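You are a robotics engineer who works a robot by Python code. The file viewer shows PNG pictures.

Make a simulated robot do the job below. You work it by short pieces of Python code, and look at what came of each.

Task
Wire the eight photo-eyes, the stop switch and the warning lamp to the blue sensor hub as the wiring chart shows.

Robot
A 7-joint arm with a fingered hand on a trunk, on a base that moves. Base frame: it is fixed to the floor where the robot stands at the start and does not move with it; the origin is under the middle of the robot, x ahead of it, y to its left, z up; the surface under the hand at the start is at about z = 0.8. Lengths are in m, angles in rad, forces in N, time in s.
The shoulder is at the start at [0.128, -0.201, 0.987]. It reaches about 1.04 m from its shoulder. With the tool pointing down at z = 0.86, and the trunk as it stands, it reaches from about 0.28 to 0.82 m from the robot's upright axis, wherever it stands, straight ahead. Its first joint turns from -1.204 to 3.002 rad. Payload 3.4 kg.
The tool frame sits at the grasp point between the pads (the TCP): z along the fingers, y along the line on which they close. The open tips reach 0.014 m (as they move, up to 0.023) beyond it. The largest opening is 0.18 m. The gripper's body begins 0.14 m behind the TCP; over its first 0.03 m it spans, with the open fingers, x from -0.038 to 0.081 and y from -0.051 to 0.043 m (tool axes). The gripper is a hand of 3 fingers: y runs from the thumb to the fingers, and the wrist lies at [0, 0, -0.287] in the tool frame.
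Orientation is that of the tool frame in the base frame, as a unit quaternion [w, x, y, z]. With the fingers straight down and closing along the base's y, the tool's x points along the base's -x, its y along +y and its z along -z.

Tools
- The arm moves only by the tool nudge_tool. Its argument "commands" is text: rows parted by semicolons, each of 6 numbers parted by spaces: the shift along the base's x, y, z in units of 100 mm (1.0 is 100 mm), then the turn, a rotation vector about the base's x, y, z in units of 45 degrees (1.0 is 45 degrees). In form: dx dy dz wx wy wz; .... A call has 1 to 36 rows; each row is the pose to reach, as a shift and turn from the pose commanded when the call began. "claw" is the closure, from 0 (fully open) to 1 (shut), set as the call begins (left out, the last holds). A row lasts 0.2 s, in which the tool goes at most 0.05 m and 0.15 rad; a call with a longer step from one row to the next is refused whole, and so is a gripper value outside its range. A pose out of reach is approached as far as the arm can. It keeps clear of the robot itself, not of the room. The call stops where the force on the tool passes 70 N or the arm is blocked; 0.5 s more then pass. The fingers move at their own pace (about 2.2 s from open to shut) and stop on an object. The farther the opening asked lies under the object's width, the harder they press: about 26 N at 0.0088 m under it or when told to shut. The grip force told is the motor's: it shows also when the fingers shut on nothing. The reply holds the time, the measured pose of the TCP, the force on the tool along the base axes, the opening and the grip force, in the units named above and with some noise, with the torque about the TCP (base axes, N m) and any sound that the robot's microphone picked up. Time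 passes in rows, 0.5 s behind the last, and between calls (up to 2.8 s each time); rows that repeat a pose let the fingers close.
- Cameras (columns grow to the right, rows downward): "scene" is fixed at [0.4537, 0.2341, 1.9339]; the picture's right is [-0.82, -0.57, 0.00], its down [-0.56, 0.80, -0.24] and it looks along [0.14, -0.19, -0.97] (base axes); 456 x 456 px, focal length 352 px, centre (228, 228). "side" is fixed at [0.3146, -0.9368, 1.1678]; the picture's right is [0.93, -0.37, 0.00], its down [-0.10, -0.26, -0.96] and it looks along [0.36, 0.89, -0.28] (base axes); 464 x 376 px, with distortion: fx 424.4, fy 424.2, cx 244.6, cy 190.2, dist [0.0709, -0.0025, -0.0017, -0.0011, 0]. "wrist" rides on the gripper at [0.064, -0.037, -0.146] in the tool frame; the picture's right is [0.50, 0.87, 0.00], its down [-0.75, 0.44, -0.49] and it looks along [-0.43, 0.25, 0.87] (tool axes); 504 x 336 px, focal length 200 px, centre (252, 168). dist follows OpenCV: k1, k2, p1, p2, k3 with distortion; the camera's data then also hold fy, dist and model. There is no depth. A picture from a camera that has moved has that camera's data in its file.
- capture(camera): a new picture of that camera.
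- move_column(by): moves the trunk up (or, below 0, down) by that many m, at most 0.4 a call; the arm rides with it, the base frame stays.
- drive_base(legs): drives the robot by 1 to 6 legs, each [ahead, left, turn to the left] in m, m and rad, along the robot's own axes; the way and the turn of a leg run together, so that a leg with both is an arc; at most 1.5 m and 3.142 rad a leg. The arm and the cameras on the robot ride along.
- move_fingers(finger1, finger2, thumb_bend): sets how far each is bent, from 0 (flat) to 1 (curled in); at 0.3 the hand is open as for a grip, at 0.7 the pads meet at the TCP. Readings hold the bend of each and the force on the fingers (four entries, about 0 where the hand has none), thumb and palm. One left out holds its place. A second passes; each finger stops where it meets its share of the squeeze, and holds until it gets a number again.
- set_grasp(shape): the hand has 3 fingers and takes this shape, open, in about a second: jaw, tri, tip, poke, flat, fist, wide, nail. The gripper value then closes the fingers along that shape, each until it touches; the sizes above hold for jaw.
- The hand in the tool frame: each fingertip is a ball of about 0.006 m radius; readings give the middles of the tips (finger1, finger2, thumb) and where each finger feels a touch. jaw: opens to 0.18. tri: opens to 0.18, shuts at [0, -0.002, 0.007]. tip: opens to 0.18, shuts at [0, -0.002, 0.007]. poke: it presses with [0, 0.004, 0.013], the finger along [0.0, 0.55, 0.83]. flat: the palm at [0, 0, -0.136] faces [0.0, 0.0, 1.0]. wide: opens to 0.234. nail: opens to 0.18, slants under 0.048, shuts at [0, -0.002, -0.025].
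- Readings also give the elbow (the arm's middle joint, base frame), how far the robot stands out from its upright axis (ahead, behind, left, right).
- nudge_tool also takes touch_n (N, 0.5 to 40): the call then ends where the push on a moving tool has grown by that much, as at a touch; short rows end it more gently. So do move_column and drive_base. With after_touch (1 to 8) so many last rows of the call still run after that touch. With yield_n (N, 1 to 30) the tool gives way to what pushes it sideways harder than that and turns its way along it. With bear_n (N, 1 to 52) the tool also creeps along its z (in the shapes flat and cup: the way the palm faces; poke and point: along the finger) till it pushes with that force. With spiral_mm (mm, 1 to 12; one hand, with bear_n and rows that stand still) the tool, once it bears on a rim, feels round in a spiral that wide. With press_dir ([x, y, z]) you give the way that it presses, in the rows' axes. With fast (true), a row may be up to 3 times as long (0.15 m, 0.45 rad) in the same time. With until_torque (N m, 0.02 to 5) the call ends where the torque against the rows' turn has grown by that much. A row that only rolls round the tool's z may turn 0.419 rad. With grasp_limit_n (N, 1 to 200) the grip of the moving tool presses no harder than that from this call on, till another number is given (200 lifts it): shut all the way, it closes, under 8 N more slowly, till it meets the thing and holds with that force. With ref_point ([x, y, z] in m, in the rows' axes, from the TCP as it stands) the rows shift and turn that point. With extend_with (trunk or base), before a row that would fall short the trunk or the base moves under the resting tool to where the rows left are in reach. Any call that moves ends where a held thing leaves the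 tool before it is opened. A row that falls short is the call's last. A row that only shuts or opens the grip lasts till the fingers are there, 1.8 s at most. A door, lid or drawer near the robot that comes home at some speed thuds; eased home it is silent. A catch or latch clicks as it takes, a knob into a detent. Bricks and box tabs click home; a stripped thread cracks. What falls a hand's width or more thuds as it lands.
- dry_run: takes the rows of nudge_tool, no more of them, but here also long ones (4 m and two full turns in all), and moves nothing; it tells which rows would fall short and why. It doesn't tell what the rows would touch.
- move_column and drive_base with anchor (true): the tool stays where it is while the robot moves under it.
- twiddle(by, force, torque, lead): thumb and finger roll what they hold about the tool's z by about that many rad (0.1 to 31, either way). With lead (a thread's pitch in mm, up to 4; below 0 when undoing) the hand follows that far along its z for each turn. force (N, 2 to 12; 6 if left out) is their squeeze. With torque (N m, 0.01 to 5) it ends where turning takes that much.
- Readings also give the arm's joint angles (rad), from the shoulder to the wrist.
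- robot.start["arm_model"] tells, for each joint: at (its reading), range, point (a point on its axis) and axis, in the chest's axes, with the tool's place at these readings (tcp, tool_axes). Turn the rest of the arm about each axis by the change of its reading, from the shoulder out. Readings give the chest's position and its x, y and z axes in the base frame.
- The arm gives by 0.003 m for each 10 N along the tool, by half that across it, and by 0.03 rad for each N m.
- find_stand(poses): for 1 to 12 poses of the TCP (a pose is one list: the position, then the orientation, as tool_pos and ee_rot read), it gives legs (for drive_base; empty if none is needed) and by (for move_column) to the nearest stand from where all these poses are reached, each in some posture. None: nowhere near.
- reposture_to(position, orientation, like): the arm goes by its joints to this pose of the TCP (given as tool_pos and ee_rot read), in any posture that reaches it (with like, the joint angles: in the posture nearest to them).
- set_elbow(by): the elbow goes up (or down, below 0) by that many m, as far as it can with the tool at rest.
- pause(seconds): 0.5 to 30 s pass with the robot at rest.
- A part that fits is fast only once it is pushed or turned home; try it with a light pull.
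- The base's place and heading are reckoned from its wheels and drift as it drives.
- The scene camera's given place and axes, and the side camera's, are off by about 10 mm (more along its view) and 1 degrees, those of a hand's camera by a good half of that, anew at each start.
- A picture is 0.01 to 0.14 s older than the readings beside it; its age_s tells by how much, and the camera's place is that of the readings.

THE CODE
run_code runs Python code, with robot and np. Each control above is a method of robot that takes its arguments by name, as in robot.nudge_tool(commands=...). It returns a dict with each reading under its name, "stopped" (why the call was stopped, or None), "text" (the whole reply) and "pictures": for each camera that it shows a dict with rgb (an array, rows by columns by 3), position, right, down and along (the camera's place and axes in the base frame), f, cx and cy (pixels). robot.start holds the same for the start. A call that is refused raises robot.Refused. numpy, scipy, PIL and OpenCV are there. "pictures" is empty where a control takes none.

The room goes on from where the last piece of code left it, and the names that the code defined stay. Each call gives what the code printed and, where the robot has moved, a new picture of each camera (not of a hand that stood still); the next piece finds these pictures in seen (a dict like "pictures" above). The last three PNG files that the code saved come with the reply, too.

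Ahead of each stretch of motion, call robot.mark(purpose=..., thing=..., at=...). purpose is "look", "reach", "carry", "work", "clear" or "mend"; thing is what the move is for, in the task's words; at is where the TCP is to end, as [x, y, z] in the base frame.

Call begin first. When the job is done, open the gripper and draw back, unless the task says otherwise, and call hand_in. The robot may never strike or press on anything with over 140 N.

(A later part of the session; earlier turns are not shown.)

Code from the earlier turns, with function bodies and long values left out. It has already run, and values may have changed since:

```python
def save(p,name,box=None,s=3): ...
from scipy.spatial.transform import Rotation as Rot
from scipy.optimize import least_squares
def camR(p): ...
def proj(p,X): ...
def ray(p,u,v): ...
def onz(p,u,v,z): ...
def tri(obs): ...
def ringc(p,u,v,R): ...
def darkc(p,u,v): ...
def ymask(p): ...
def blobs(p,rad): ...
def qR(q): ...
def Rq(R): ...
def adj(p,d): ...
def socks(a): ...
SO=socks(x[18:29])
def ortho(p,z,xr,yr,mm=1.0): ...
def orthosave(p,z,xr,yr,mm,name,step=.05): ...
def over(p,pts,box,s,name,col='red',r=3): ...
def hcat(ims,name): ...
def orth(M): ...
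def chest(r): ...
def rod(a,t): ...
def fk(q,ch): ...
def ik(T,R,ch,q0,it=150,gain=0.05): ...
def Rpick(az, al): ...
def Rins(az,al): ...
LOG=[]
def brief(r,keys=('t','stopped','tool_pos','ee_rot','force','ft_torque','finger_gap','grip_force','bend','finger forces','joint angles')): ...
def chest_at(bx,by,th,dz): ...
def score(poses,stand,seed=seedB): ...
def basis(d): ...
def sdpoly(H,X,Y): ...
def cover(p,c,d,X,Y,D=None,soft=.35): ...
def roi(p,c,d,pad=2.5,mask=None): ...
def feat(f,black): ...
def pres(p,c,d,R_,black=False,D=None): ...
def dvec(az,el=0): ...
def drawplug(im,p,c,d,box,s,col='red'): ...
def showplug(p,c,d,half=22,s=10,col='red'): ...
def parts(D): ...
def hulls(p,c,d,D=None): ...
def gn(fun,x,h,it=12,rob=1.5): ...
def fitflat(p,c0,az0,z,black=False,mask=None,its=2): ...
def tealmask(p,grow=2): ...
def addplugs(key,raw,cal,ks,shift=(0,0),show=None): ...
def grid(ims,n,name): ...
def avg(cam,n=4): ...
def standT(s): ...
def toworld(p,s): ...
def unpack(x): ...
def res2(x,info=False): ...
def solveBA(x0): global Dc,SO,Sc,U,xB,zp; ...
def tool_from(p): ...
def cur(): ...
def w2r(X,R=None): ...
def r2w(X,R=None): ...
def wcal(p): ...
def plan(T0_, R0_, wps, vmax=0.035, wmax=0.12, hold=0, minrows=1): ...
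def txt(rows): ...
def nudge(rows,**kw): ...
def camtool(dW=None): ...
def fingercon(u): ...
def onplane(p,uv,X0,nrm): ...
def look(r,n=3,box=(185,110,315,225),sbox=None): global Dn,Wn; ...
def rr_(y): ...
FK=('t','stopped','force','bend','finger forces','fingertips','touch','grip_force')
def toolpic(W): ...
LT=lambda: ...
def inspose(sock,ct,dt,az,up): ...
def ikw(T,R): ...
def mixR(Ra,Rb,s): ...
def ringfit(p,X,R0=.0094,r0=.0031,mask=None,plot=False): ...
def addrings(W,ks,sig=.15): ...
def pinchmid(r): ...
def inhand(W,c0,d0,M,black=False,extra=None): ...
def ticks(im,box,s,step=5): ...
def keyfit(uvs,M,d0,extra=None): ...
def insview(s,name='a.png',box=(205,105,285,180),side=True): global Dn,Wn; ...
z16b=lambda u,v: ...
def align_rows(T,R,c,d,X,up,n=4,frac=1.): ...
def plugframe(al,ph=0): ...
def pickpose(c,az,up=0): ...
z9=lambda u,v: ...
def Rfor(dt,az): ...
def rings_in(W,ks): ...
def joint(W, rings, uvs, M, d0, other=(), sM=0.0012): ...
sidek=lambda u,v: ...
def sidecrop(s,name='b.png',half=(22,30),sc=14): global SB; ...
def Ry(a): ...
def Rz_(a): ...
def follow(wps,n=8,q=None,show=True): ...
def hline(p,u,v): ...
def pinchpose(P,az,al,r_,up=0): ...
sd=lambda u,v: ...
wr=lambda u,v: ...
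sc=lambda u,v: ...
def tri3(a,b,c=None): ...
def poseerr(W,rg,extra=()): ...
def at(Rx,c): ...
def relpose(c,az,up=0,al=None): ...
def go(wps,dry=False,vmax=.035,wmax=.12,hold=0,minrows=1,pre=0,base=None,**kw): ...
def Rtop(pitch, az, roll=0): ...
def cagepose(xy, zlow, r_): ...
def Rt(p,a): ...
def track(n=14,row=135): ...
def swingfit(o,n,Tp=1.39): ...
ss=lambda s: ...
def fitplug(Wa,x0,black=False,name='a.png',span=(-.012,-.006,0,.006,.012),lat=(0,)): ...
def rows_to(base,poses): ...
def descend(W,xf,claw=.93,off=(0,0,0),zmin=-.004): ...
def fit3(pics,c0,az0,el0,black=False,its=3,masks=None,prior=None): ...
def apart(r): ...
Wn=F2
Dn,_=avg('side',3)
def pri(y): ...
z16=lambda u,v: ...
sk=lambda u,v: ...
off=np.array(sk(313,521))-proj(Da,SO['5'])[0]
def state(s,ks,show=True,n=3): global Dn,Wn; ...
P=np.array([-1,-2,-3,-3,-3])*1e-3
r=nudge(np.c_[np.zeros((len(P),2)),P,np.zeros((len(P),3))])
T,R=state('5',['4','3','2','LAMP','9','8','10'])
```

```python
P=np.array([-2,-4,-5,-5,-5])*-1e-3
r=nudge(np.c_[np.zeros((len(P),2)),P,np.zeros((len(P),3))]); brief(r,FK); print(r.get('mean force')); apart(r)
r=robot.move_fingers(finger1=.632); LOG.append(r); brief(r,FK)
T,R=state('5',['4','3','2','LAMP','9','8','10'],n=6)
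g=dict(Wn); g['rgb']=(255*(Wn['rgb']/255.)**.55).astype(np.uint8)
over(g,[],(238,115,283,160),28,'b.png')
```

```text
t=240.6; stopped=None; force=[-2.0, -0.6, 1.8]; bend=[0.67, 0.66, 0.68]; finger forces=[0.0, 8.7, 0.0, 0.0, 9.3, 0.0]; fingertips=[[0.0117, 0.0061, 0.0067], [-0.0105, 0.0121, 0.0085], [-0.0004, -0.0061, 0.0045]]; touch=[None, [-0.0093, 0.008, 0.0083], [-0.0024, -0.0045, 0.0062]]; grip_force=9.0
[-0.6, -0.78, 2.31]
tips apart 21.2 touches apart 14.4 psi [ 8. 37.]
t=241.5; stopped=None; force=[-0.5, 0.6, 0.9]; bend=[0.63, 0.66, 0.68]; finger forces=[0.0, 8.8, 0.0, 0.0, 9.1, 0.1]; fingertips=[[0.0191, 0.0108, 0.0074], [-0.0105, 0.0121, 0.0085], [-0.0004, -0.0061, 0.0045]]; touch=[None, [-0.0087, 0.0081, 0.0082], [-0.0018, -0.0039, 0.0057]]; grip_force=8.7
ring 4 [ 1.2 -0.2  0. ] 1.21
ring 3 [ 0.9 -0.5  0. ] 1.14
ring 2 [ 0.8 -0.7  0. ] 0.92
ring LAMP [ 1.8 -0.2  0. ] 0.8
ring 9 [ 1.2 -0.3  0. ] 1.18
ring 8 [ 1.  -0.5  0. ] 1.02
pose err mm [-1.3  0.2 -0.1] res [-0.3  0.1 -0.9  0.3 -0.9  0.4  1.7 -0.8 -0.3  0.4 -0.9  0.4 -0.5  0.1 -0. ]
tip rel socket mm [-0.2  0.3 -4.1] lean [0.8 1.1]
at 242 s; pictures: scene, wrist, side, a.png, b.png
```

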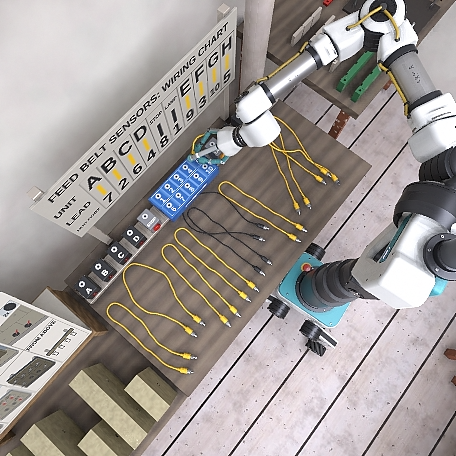

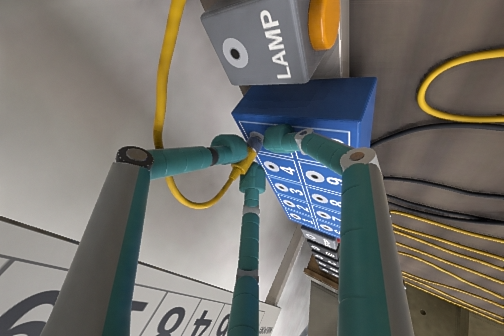

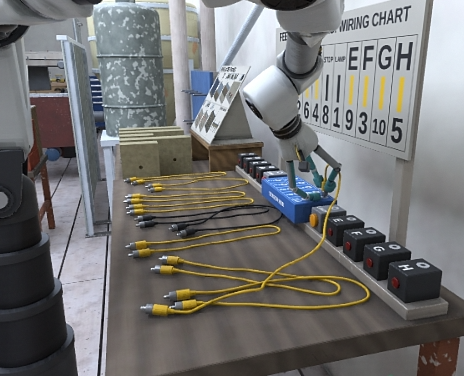

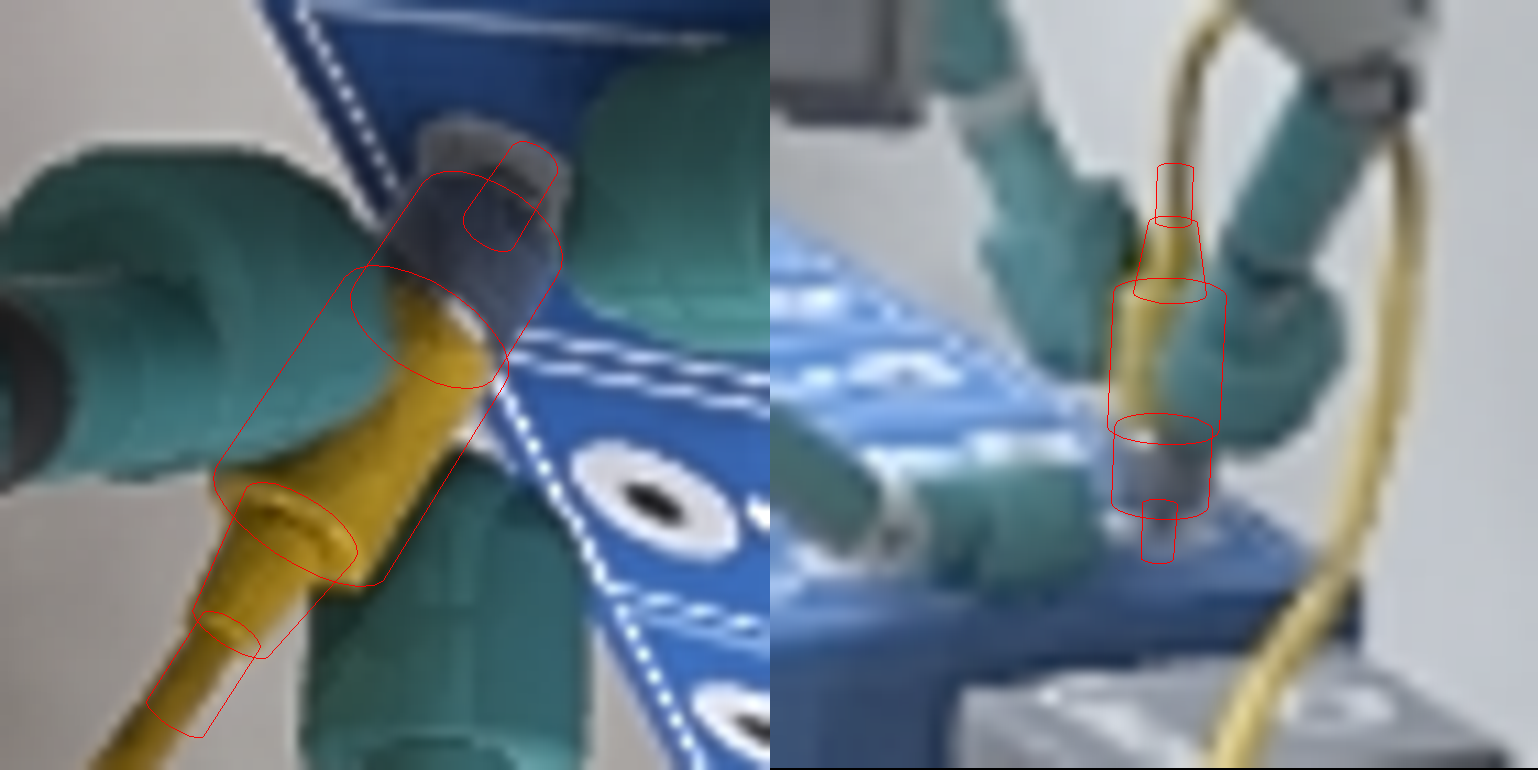

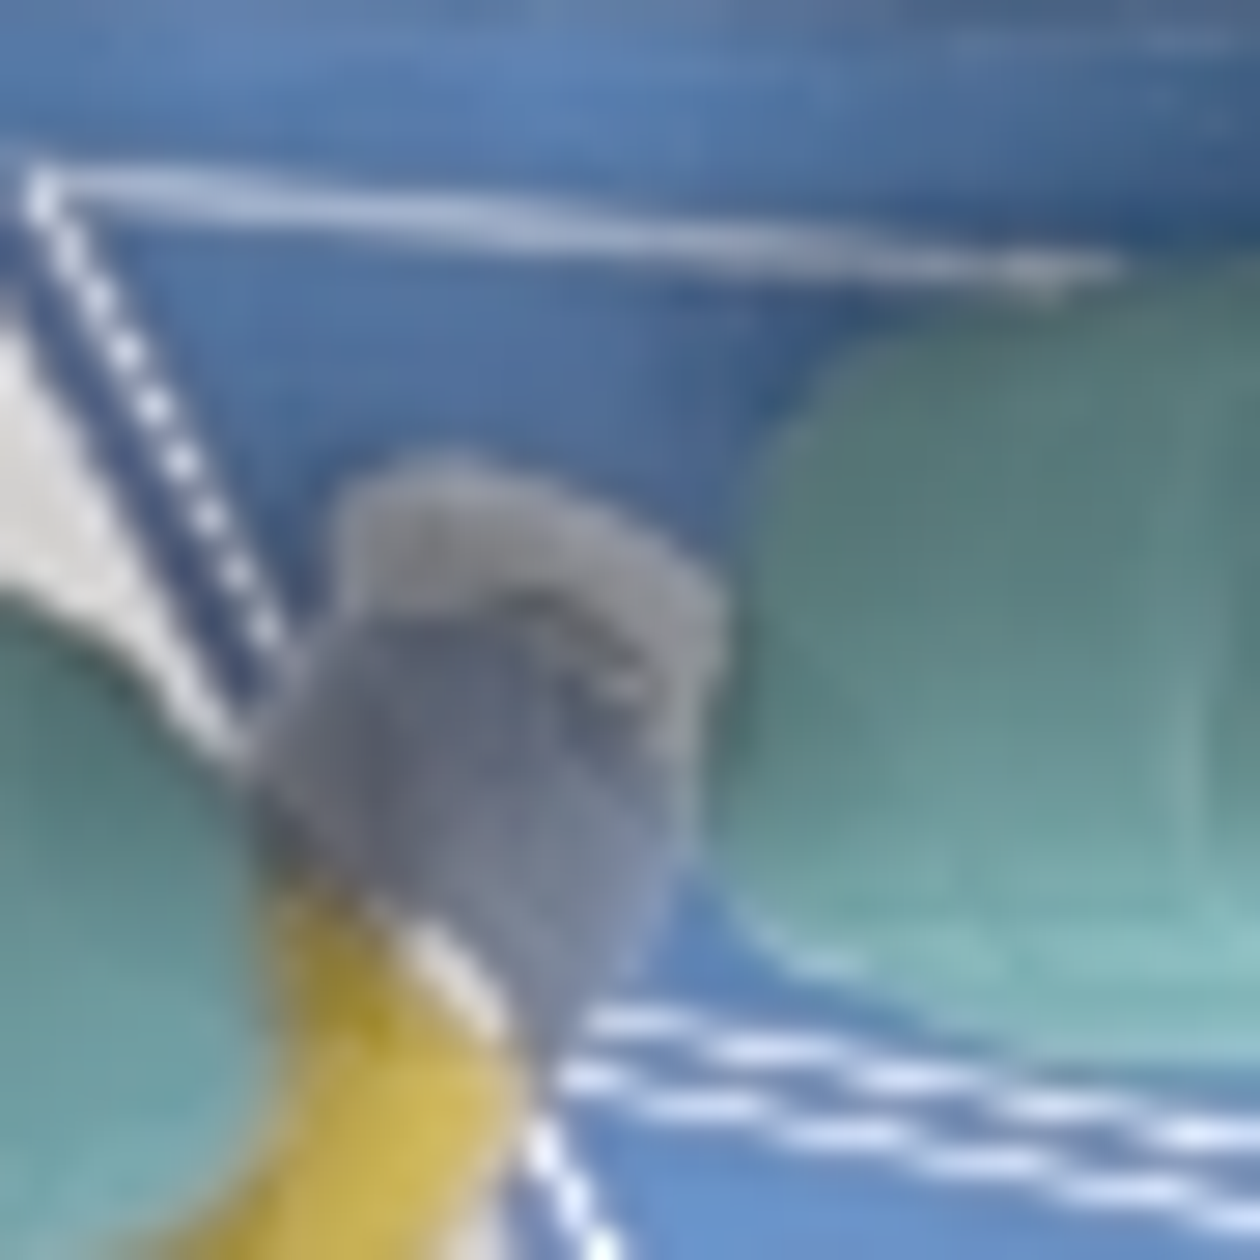

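```python
r=robot.move_fingers(finger1=.672); LOG.append(r)
r=nudge(np.zeros((12,6)),bear_n=12,press_dir=[0,0,-1]); print(r['text']); apart(r)
T,R=state('5',['4','3','2','LAMP','9','8','10'],n=3)
```

```text
t: 245.0
tool_pos: [0.82, -0.1268, 0.8894]
ee_rot: [0.364, -0.313, 0.876, 0.043]
force: [-1.3, -0.4, 9.9]
mean force: [-1.05, -0.89, 8.75]
ft_torque: [0.06, -0.08, -0.02]
finger_gap: 0.0023
grip_force: 9.7
shape: fingers
bend: [0.67, 0.66, 0.68]
finger forces: [0.0, 8.8, 0.0, 0.0, 9.9, 0.0]
fingertips: [[0.0119, 0.0056, 0.0066], [-0.0106, 0.0112, 0.0078], [-0.0004, -0.0061, 0.0045]]
touch: [-, [-0.0106, 0.0069, 0.0084], [-0.0025, -0.0033, 0.0061]]
joint angles: [1.702, 0.698, -1.983, 1.854, -2.314, 0.728, 2.461]
elbow: [0.5266, -0.5047, 1.2682]
joints allow a turn about the tool's z of: [1.92, -6.283]
trunk travel left (down, up): [-0.356, 0.187]
robot x, y, heading: [0.1807, -0.0799, -0.003]
stands out: [0.652, 0.286, 0.268, 0.511]
chest position: [0.194, -0.0861, 1.2492]
chest axes: [[0.9994, 0.0014, -0.0347], [-0.0012, 1.0, 0.0041], [0.0347, -0.004, 0.9994]]
tips apart 20.4 touches apart 13.2 psi [27. 21.]
ring 4 [-0.1 -3.4  0. ] 1.42
ring 3 [-0.5 -4.4  0. ] 1.31
ring 2 [-0.9 -5.4  0. ] 1.21
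ring LAMP [ 1.2 -1.5  0. ] 0.83
ring 9 [ 0.8 -3.6  0. ] 1.36
ring 8 [ 0.4 -4.4  0. ] 1.73
pose err mm [-1.9  1.1  1.3] res [-0.8  0.2 -1.4  0.6 -1.9  0.5  2.8 -1.3 -0.3  0.7 -1.2  0.5 -0.7  0.4  0.6]
tip rel socket mm [ 0.3  0.9 -8.1] lean [1.  1.3]
at 245 s; pictures: scene, wrist, side, a.png
```

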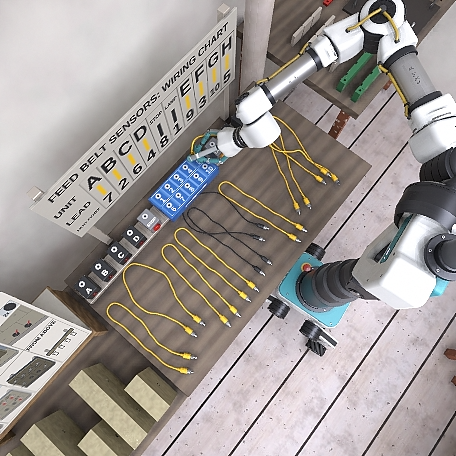

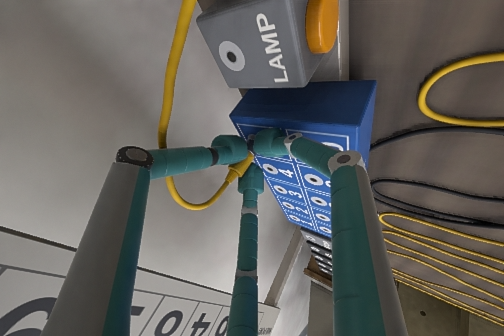

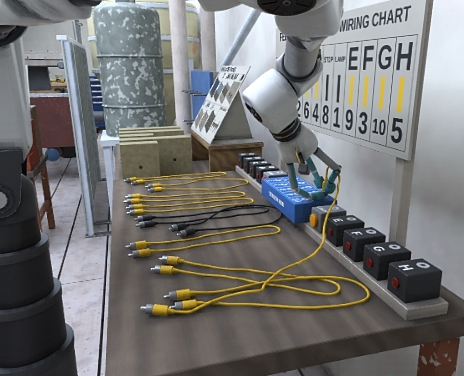

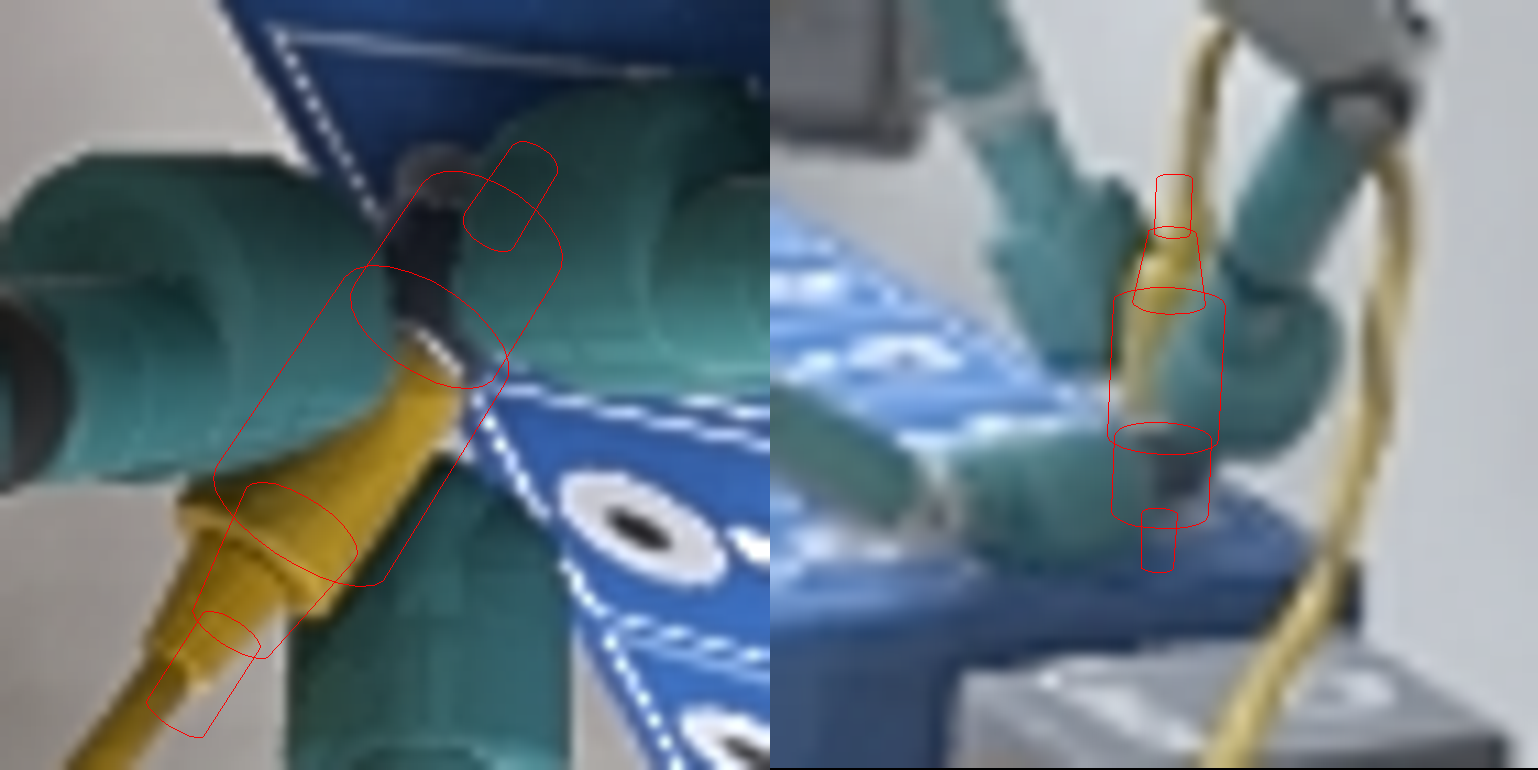

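```python
def up(mm,hold=2,step=2,**kw):
    n=max(1,int(np.ceil(abs(mm)/step))); P=np.r_[np.linspace(0,mm,n+1)[1:],[mm]*hold]*1e-3
    r=nudge(np.c_[np.zeros((len(P),2)),P,np.zeros((len(P),3))],**kw); print('t',r['t'],r['stopped'],'pos',r['tool_pos'],'mean F',r.get('mean force'),'F',r['force'],'fingers',r['finger forces'],r['fingertips']); apart(r); return r
r=up(6.5,hold=3)
T,R=state('5',['4','3','2','LAMP','9','8','10'],n=2); Fa=Wn; Da0=Dn
r=up(2.5,hold=3)
T,R=state('5',['4','3','2','LAMP','9','8','10'],n=2)
hcat([over(F,[],(220,120,285,190),11,None) for F in(Fa,Wn)],'b.png')
```

```text
t 246.5 None pos [0.8199, -0.128, 0.8911] mean F [-0.59, -0.22, 3.06] F [-0.8, -0.6, 1.8] fingers [0.1, 8.5, 0.0, 0.0, 8.5, 0.1] [[0.0119, 0.0056, 0.0066], [-0.0106, 0.0112, 0.0078], [-0.0004, -0.0061, 0.0045]]
tips apart 20.4 touches apart 13.5 psi [25. 31.]
ring 4 [-0.3 -1.9  0. ] 1.51
ring 3 [-0.6 -2.6  0. ] 1.03
ring 2 [-1.1 -3.4  0. ] 1.11
ring LAMP [ 0.7 -0.9  0. ] 0.8
ring 9 [ 0.2 -1.9  0. ] 1.05
ring 8 [-0.1 -2.5  0. ] 1.38
pose err mm [-0.8  0.7  0.6] res [-0.6  0.1 -1.   0.6 -1.8  0.6  2.3 -1.  -0.2  0.3 -1.   0.4 -0.3  0.3  0.3]
tip rel socket mm [-0.1  0.3 -7.1] lean [0.7 1.1]
t 247.6 None pos [0.8184, -0.1278, 0.8915] mean F [-0.58, 0.02, -0.38] F [-0.4, -0.6, -0.7] fingers [0.0, 8.2, 0.0, 0.0, 8.3, 0.1] [[0.0119, 0.0056, 0.0066], [-0.0098, 0.0128, 0.0081], [-0.0004, -0.0061, 0.0045]]
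tips apart 21.4 touches apart 13.1 psi [9. 2.]
ring 4 [ 1.4 -1.4  0. ] 1.28
ring 3 [ 1.1 -2.1  0. ] 1.77
ring 2 [ 0.9 -2.8  0. ] 1.34
ring LAMP [ 2.3 -0.2  0. ] 0.85
ring 9 [ 2.  -1.3  0. ] 1.77
ring 8 [ 1.7 -1.9  0. ] 1.33
pose err mm [-2.6  0.   0.8] res [-0.5  0.2 -1.   0.5 -1.1  0.7  1.9 -0.9 -0.1  0.2 -1.   0.2 -1.   0.   0.4]
tip rel socket mm [-0.  -0.  -6.4] lean [0.6 1.1]
at 248 s; pictures: scene, wrist, side, a.png, b.png
```

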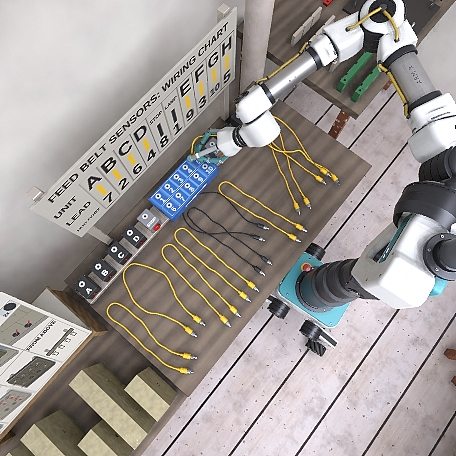

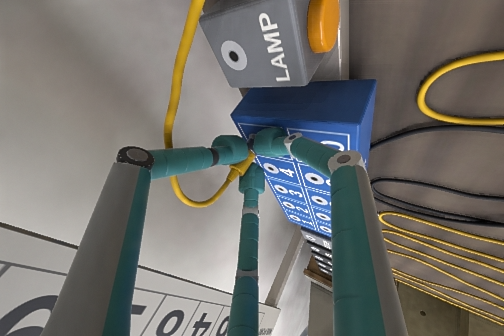

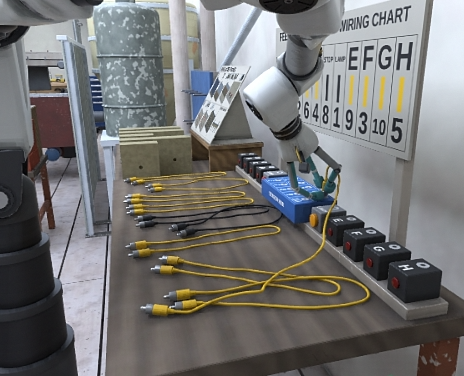

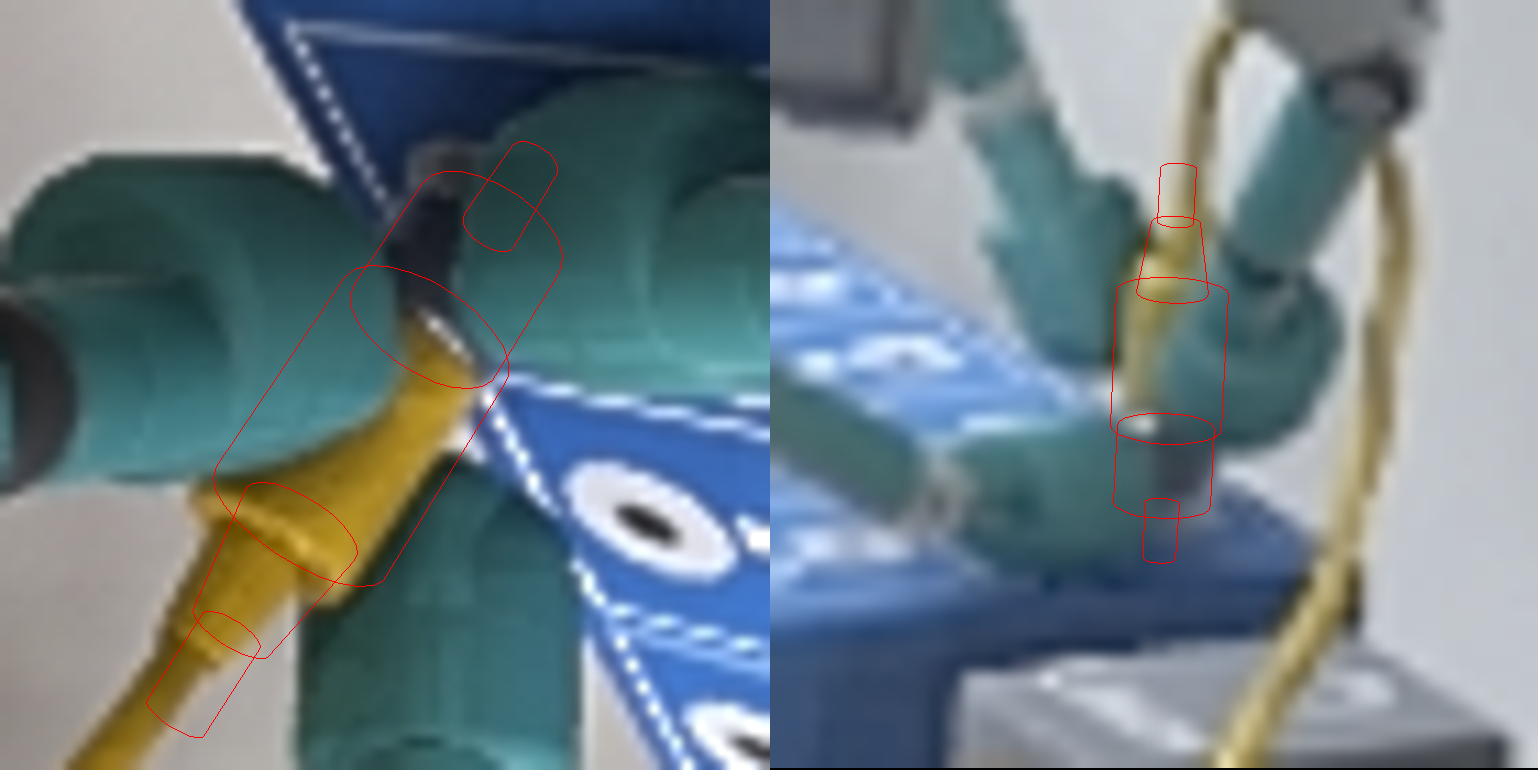

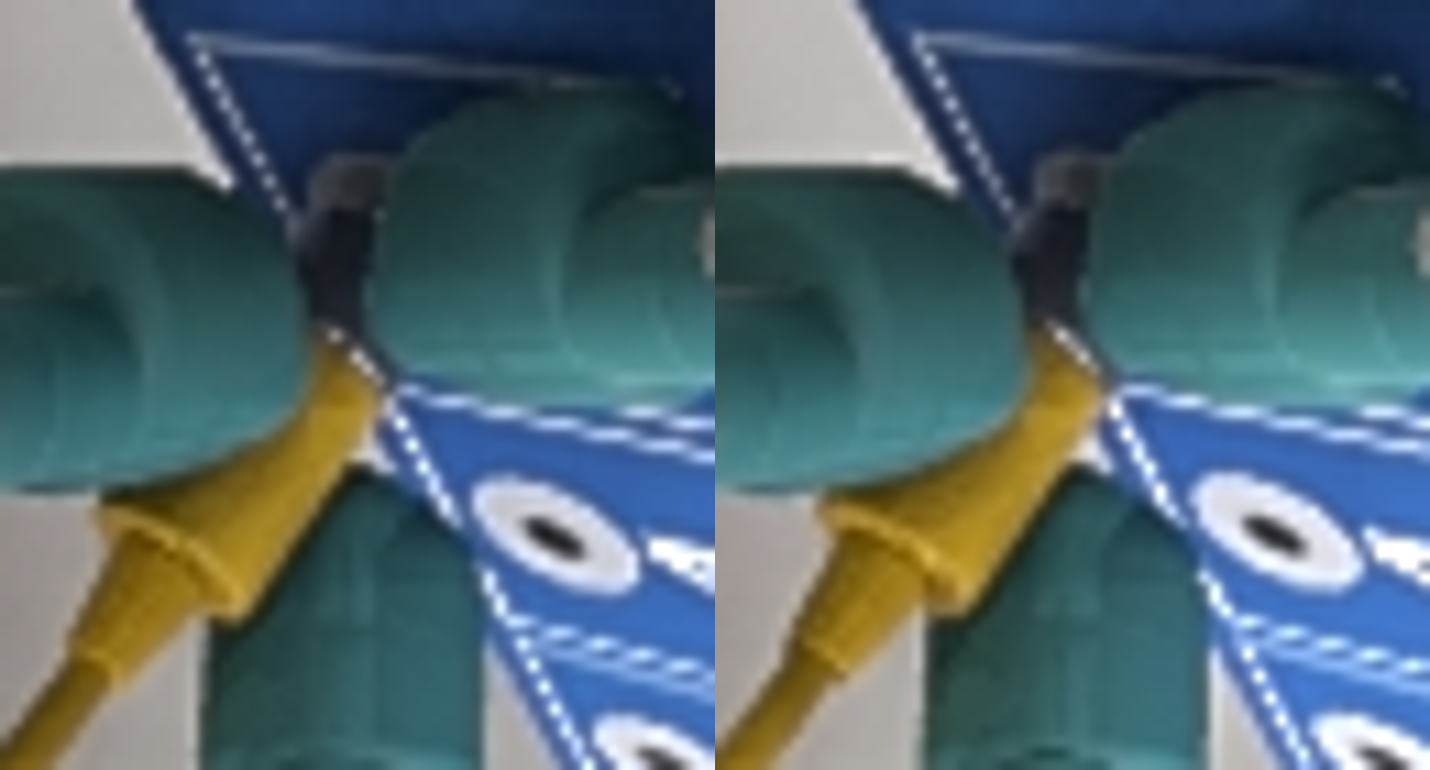

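```python
Fa=Wn
r=up(2.5,hold=4)
T,R=state('5',['4','3','2','LAMP','9','8','10'],n=2)
hcat([over(F,[],(220,120,285,190),11,None) for F in(Fa,Wn)],'b.png')
```

```text
t 248.9 None pos [0.8187, -0.1278, 0.8937] mean F [-1.26, 0.33, -3.66] F [-1.1, 1.0, -4.3] fingers [0.0, 6.9, 0.1, 0.0, 8.0, 0.0] [[0.0119, 0.0056, 0.0066], [-0.0076, 0.0107, 0.0077], [-0.0004, -0.0061, 0.0045]]
tips apart 18.6 touches apart 13.0 psi [33. 51.]
ring 4 [ 2.4 -1.2  0. ] 1.19
ring 3 [ 2.1 -1.5  0. ] 1.08
ring 2 [ 1.9 -1.8  0. ] 1.03
ring LAMP [ 2.9 -1.1  0. ] 0.8
ring 9 [ 2.4 -1.3  0. ] 1.07
ring 8 [ 2.2 -1.4  0. ] 0.95
pose err mm [-2.5  1.1  0. ] res [-0.3  0.1 -0.7  0.3 -1.1  0.4  1.6 -0.7 -0.2  0.3 -0.8  0.3 -1.   0.5  0. ]
tip rel socket mm [-0.3 -0.5 -4.1] lean [0.6 1.1]
at 249 s; pictures: scene, wrist, side, a.png, b.png
```

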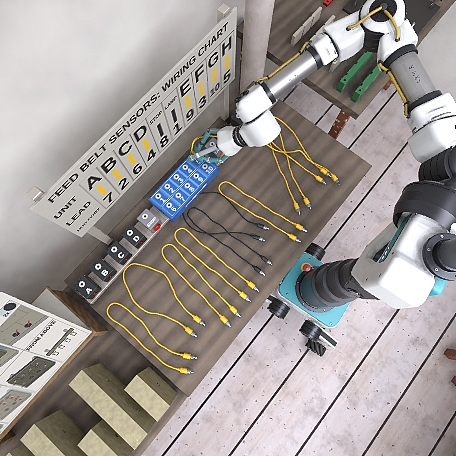

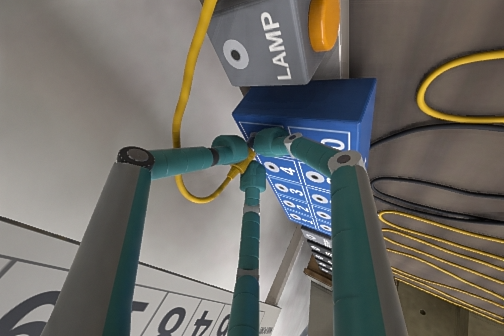

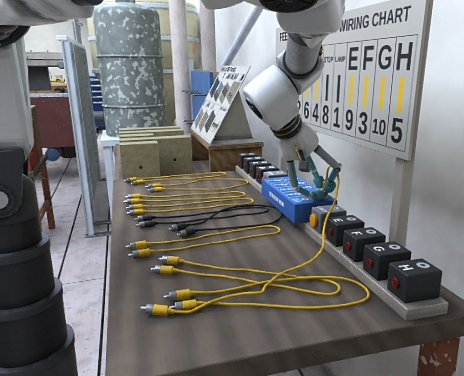

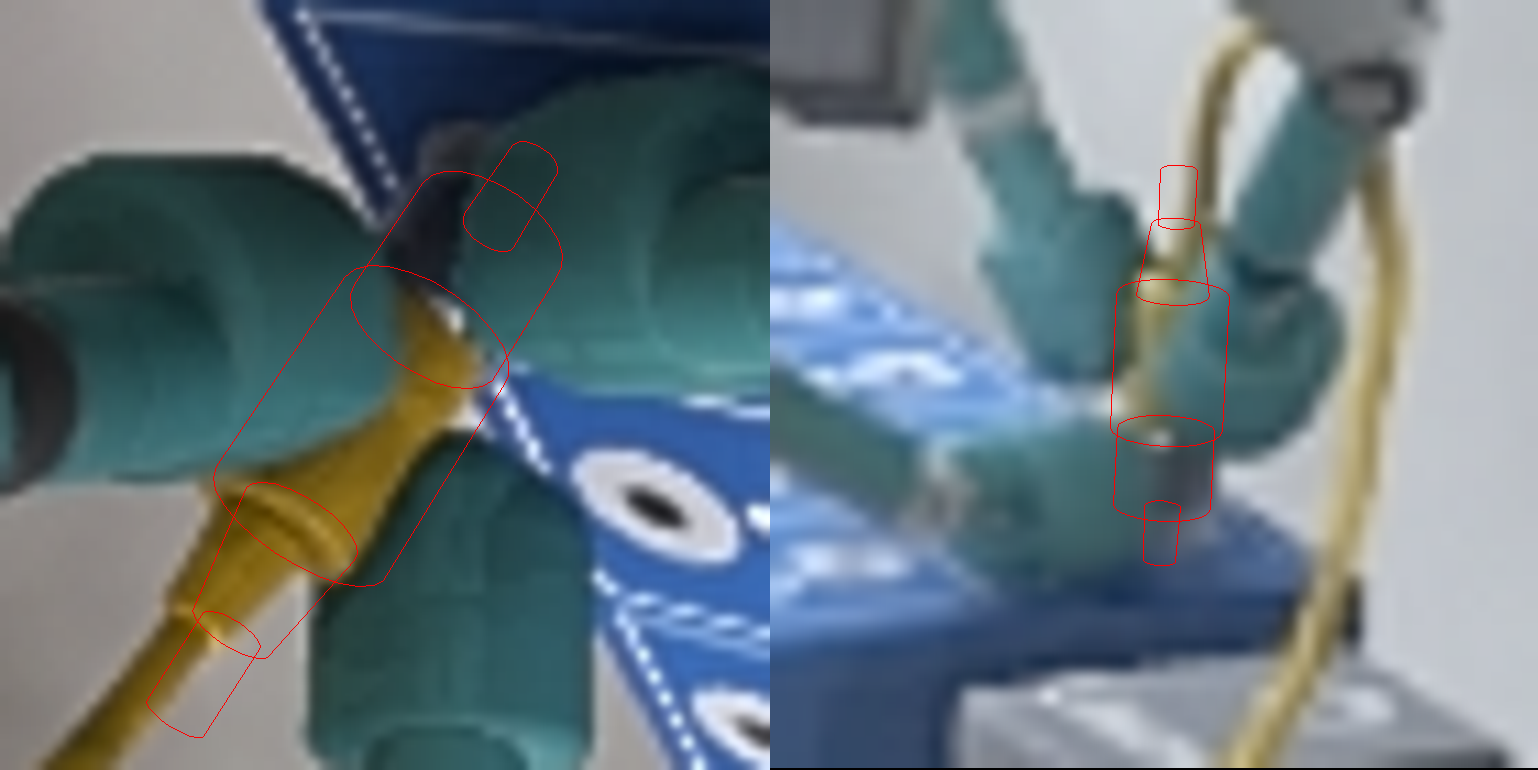

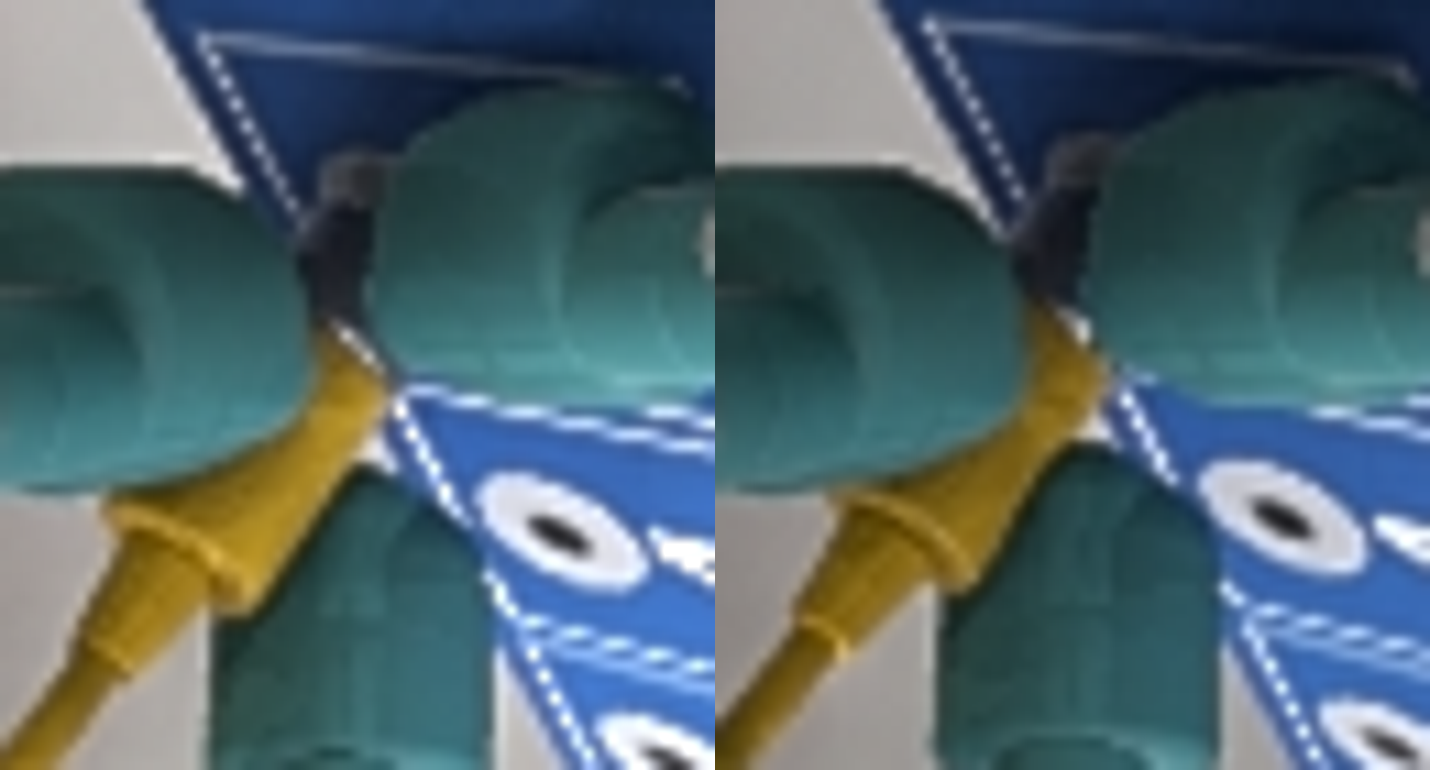

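```python
robot.mark(purpose='work',thing='plug in hub port 5',at=r['tool_pos'])
r=robot.move_fingers(finger1=.64,finger2=.61,thumb_bend=.61); LOG.append(r); brief(r,FK)
T,R=state('5',['4','3','2','LAMP','9','8','10'],n=5,show=False)
Dn,_=avg('side',6); sidecrop('5','b.png',half=(22,26),sc=22)
Wa=wcal(Wn); g=dict(Wa); g['rgb']=(255*(Wn['rgb']/255.)**.65).astype(np.uint8); over(g,[],(220,118,285,188),17,'a.png')
```

```text
t=250.0; stopped=None; force=[-0.3, 0.8, -0.6]; bend=[0.64, 0.61, 0.61]; finger forces=[0.0, 0.1, 0.1, 0.0, 0.0, 0.0]; fingertips=[[0.0169, 0.0099, 0.0086], [-0.0224, 0.0139, 0.0061], [-0.0005, -0.0262, 0.0078]]; touch=None; grip_force=0.1
ring 4 [ 2.1 -0.7  0. ] 1.2
ring 3 [ 1.8 -1.   0. ] 1.07
ring 2 [ 1.4 -1.3  0. ] 0.96
ring LAMP [ 2.9 -0.6  0. ] 0.76
ring 9 [ 2.2 -0.8  0. ] 0.92
ring 8 [ 2. -1.  0.] 1.24
pose err mm [-2.3  0.7 -0.1] res [-0.8  0.2 -1.1  0.4 -1.7  0.4  2.4 -1.  -0.2  0.5 -1.   0.5 -0.9  0.3 -0. ]
tip rel socket mm [-0.1 -0.  -3.2] lean [0.7 1.1]
at 251 s; pictures: scene, wrist, side, b.png, a.png
```

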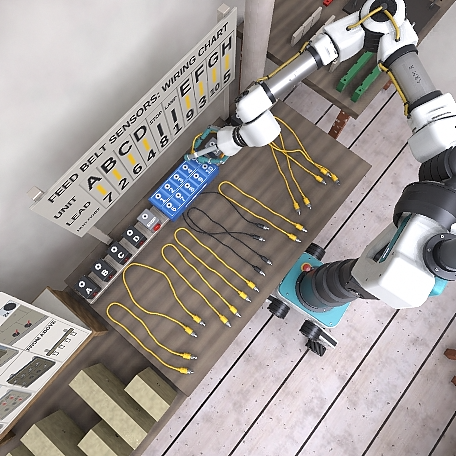

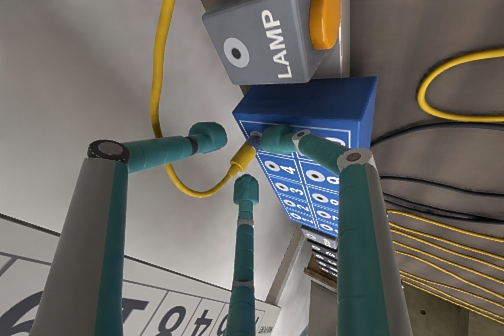

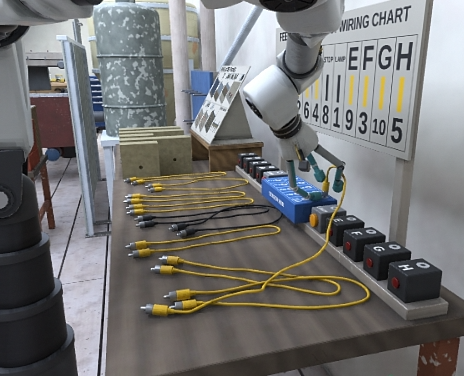

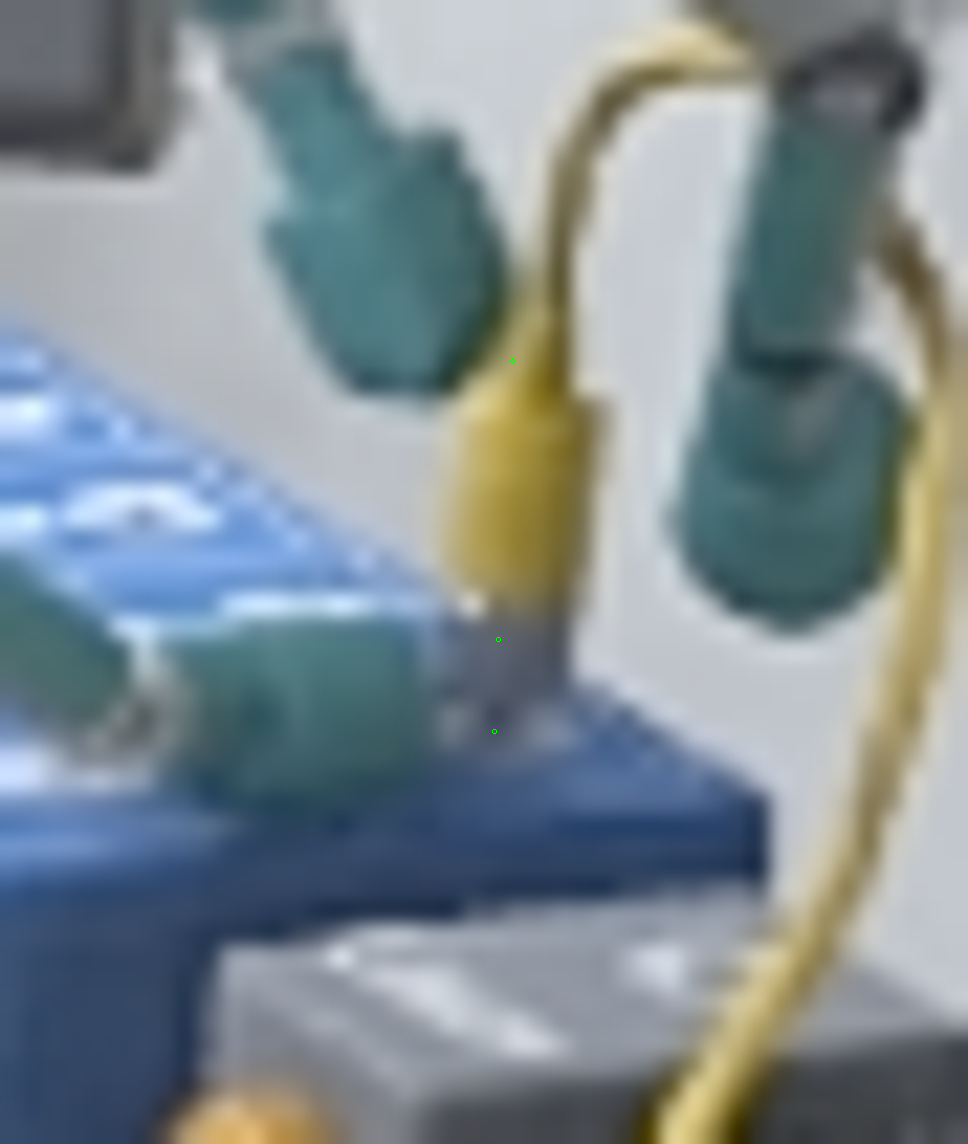

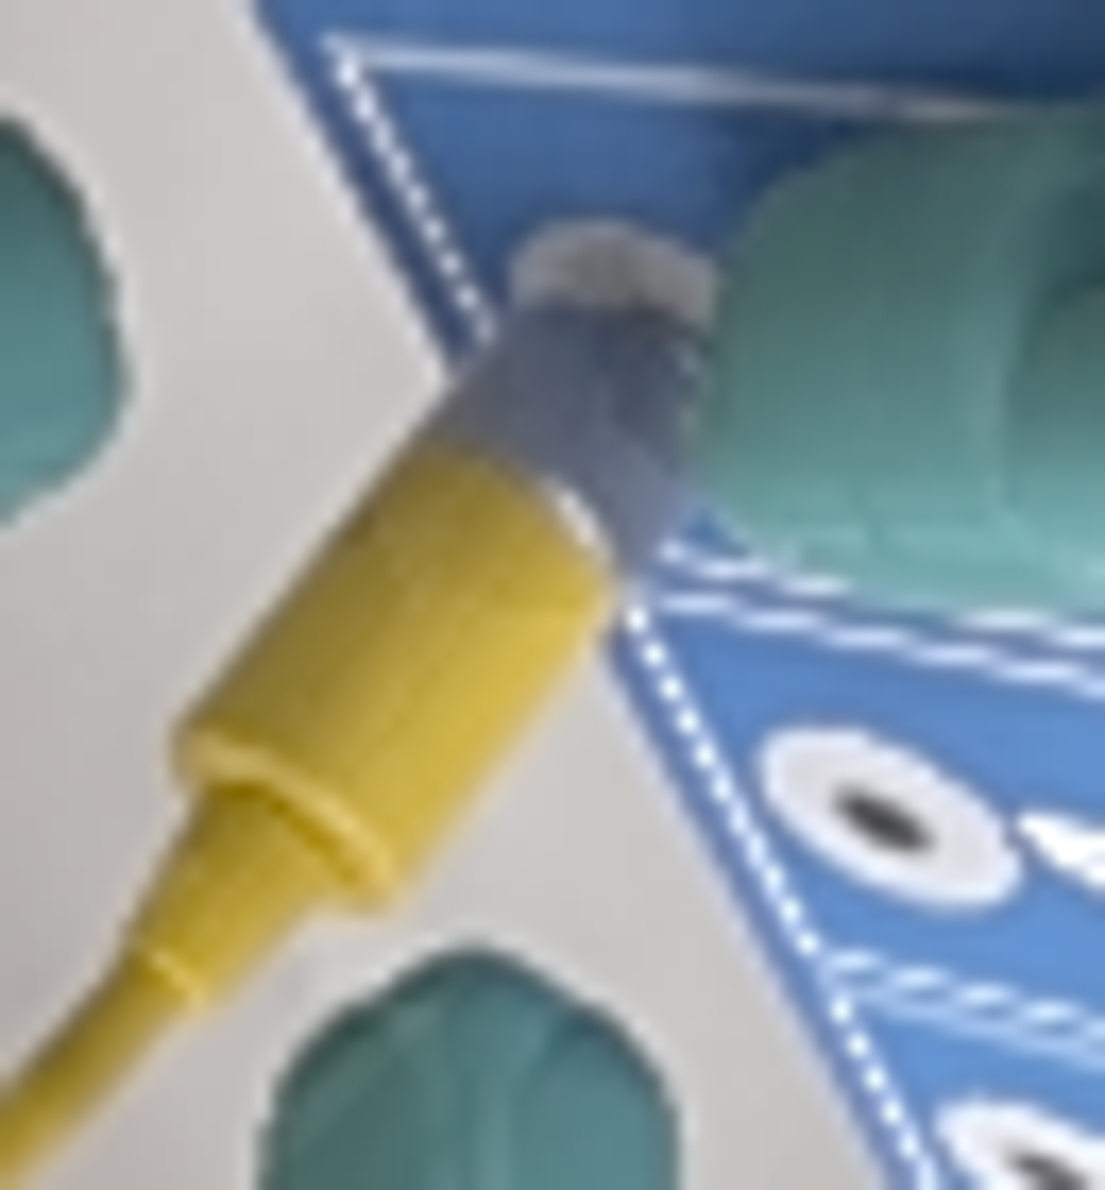

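```python
def pose6(W,rg,other=()):
    T,R=r2w(*tool_from(W)); p=camtool()
    def cam(y):
        Rr=Rot.from_rotvec(y[3:6]).as_matrix()@R; Tt=T+y[:3]; q=dict(p); q['position']=Tt+Rr@p['position']
        for k in('right','down','along'): q[k]=Rr@p[k]
        return q,Tt,Rr
    def fun(y):
        q=cam(y)[0]; return np.concatenate([(proj(q,SO[s])[0]-uv)/.15 for s,uv in rg.items()]+[y[:3]/[.0025,.0025,.002],y[3:6]/.005])
    f=least_squares(fun,np.zeros(6),x_scale=[.001]*3+[.005]*3); q,Tt,Rr=cam(f.x); q['rgb']=W['rgb']
    print('pose6 mm',np.round(f.x[:3]*1e3,1),'deg',np.round(np.degrees(f.x[3:]),2),'rms %.2f'%np.sqrt(np.mean(f.fun[:-6]**2)) if len(rg) else ''); return q,Tt,Rr
rg=rings_in(Wn,['4','3','2','1','LAMP','9','8','7','10']); Wc,T,R=pose6(Wn,rg)
Da=adj(Dn,U['D'])
def standing(s,obs):  # obs: (picture, s along plug, uv, sigma); returns gap under the collar and the axis
    def un(y): d=np.r_[y[1:3],-1]; d/=np.linalg.norm(d); return SO[s]+[0,0,-.002]-d*(.0235+y[0]),d
    def fun(y):
        c,d=un(y); return np.concatenate([(proj(p,c+d*s_)[0]-uv)/sg for p,s_,uv,sg in obs]+[y[1:3]/.1])
    f=least_squares(fun,[.003,0,0],x_scale=[.001,.05,.05]); c,d=un(f.x); print('gap mm %.1f'%(f.x[0]*1e3),'top leans',np.round(-np.degrees(d[:2]),1),'res',np.round(f.fun,1)); return c,d
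z17=lambda u,v:(220+u/17,118+v/17)
cS,dS=standing('5',[(Wc,-.0204,z17(168,974),.3),(Wc,-.01,z17(285,820),.3),(Da,-.01,np.array(sk(532,412))-off,.4)])
showplug(Wc,cS,dS,32,15).save('a.png')
def tripose(s,gap,az,al=20,sg=-.003,lean=(0,0)):
    R=Rfor(plugframe(np.radians(al))[:,2],az); P=SO[s]+[0,0,gap+.0215-sg]+np.r_[np.array(lean)*(gap+.0215-sg),0]
    return P-R@np.array([0,0,.007]),R
print(tripose('5',.004,.25))
```

```text
ring 4 [ 2.1 -0.7  0. ] 1.2
ring 3 [ 1.8 -1.   0. ] 1.07
ring 2 [ 1.4 -1.3  0. ] 0.96
ring 1 [ 1.  -1.9  0. ] 1.79
ring LAMP [ 2.9 -0.6  0. ] 0.76
ring 9 [ 2.2 -0.8  0. ] 0.92
ring 8 [ 2. -1.  0.] 1.24
ring 7 [ 1.6 -1.3  0. ] 1.47
pose6 mm [-2.5  0.5 -0. ] deg [ 0.13 -0.1  -0.24] rms 0.15
gap mm 4.1 top leans [ 2.7 -3.6] res [-0.2  0.1  0.5 -0.2  0.4 -0.7 -0.5  0.6]
(array([ 0.8234, -0.1202,  0.9023]), array([[-0.6648, -0.6695,  0.3314],
       [-0.6858,  0.7229,  0.0846],
       [-0.2962, -0.171 , -0.9397]]))
at 251 s; pictures: a.png
```

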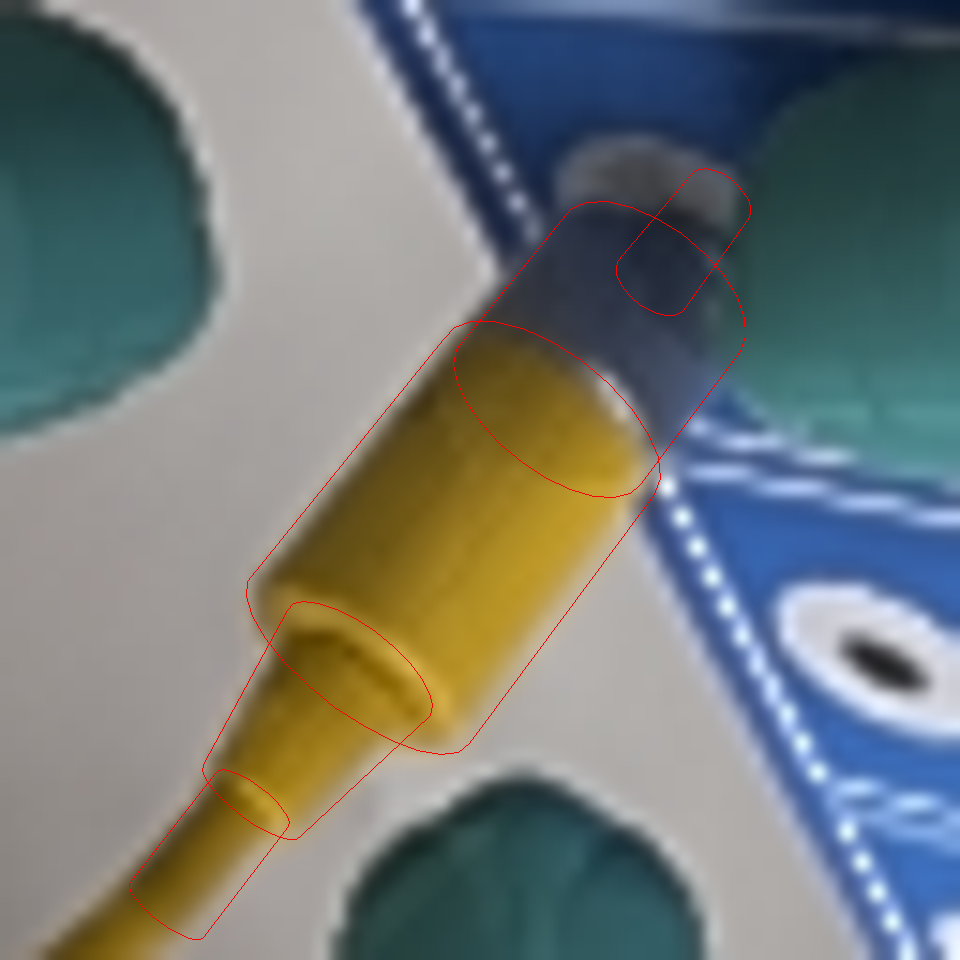

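```python
import inspect
print(cur())
```

```text
(array([ 0.8201, -0.1277,  0.8954]), array([[-0.5418, -0.5784,  0.6098],
       [-0.5182,  0.8011,  0.2995],
       [-0.6618, -0.1538, -0.7338]]))
at 254 s; pictures: none, as the robot has not moved
```

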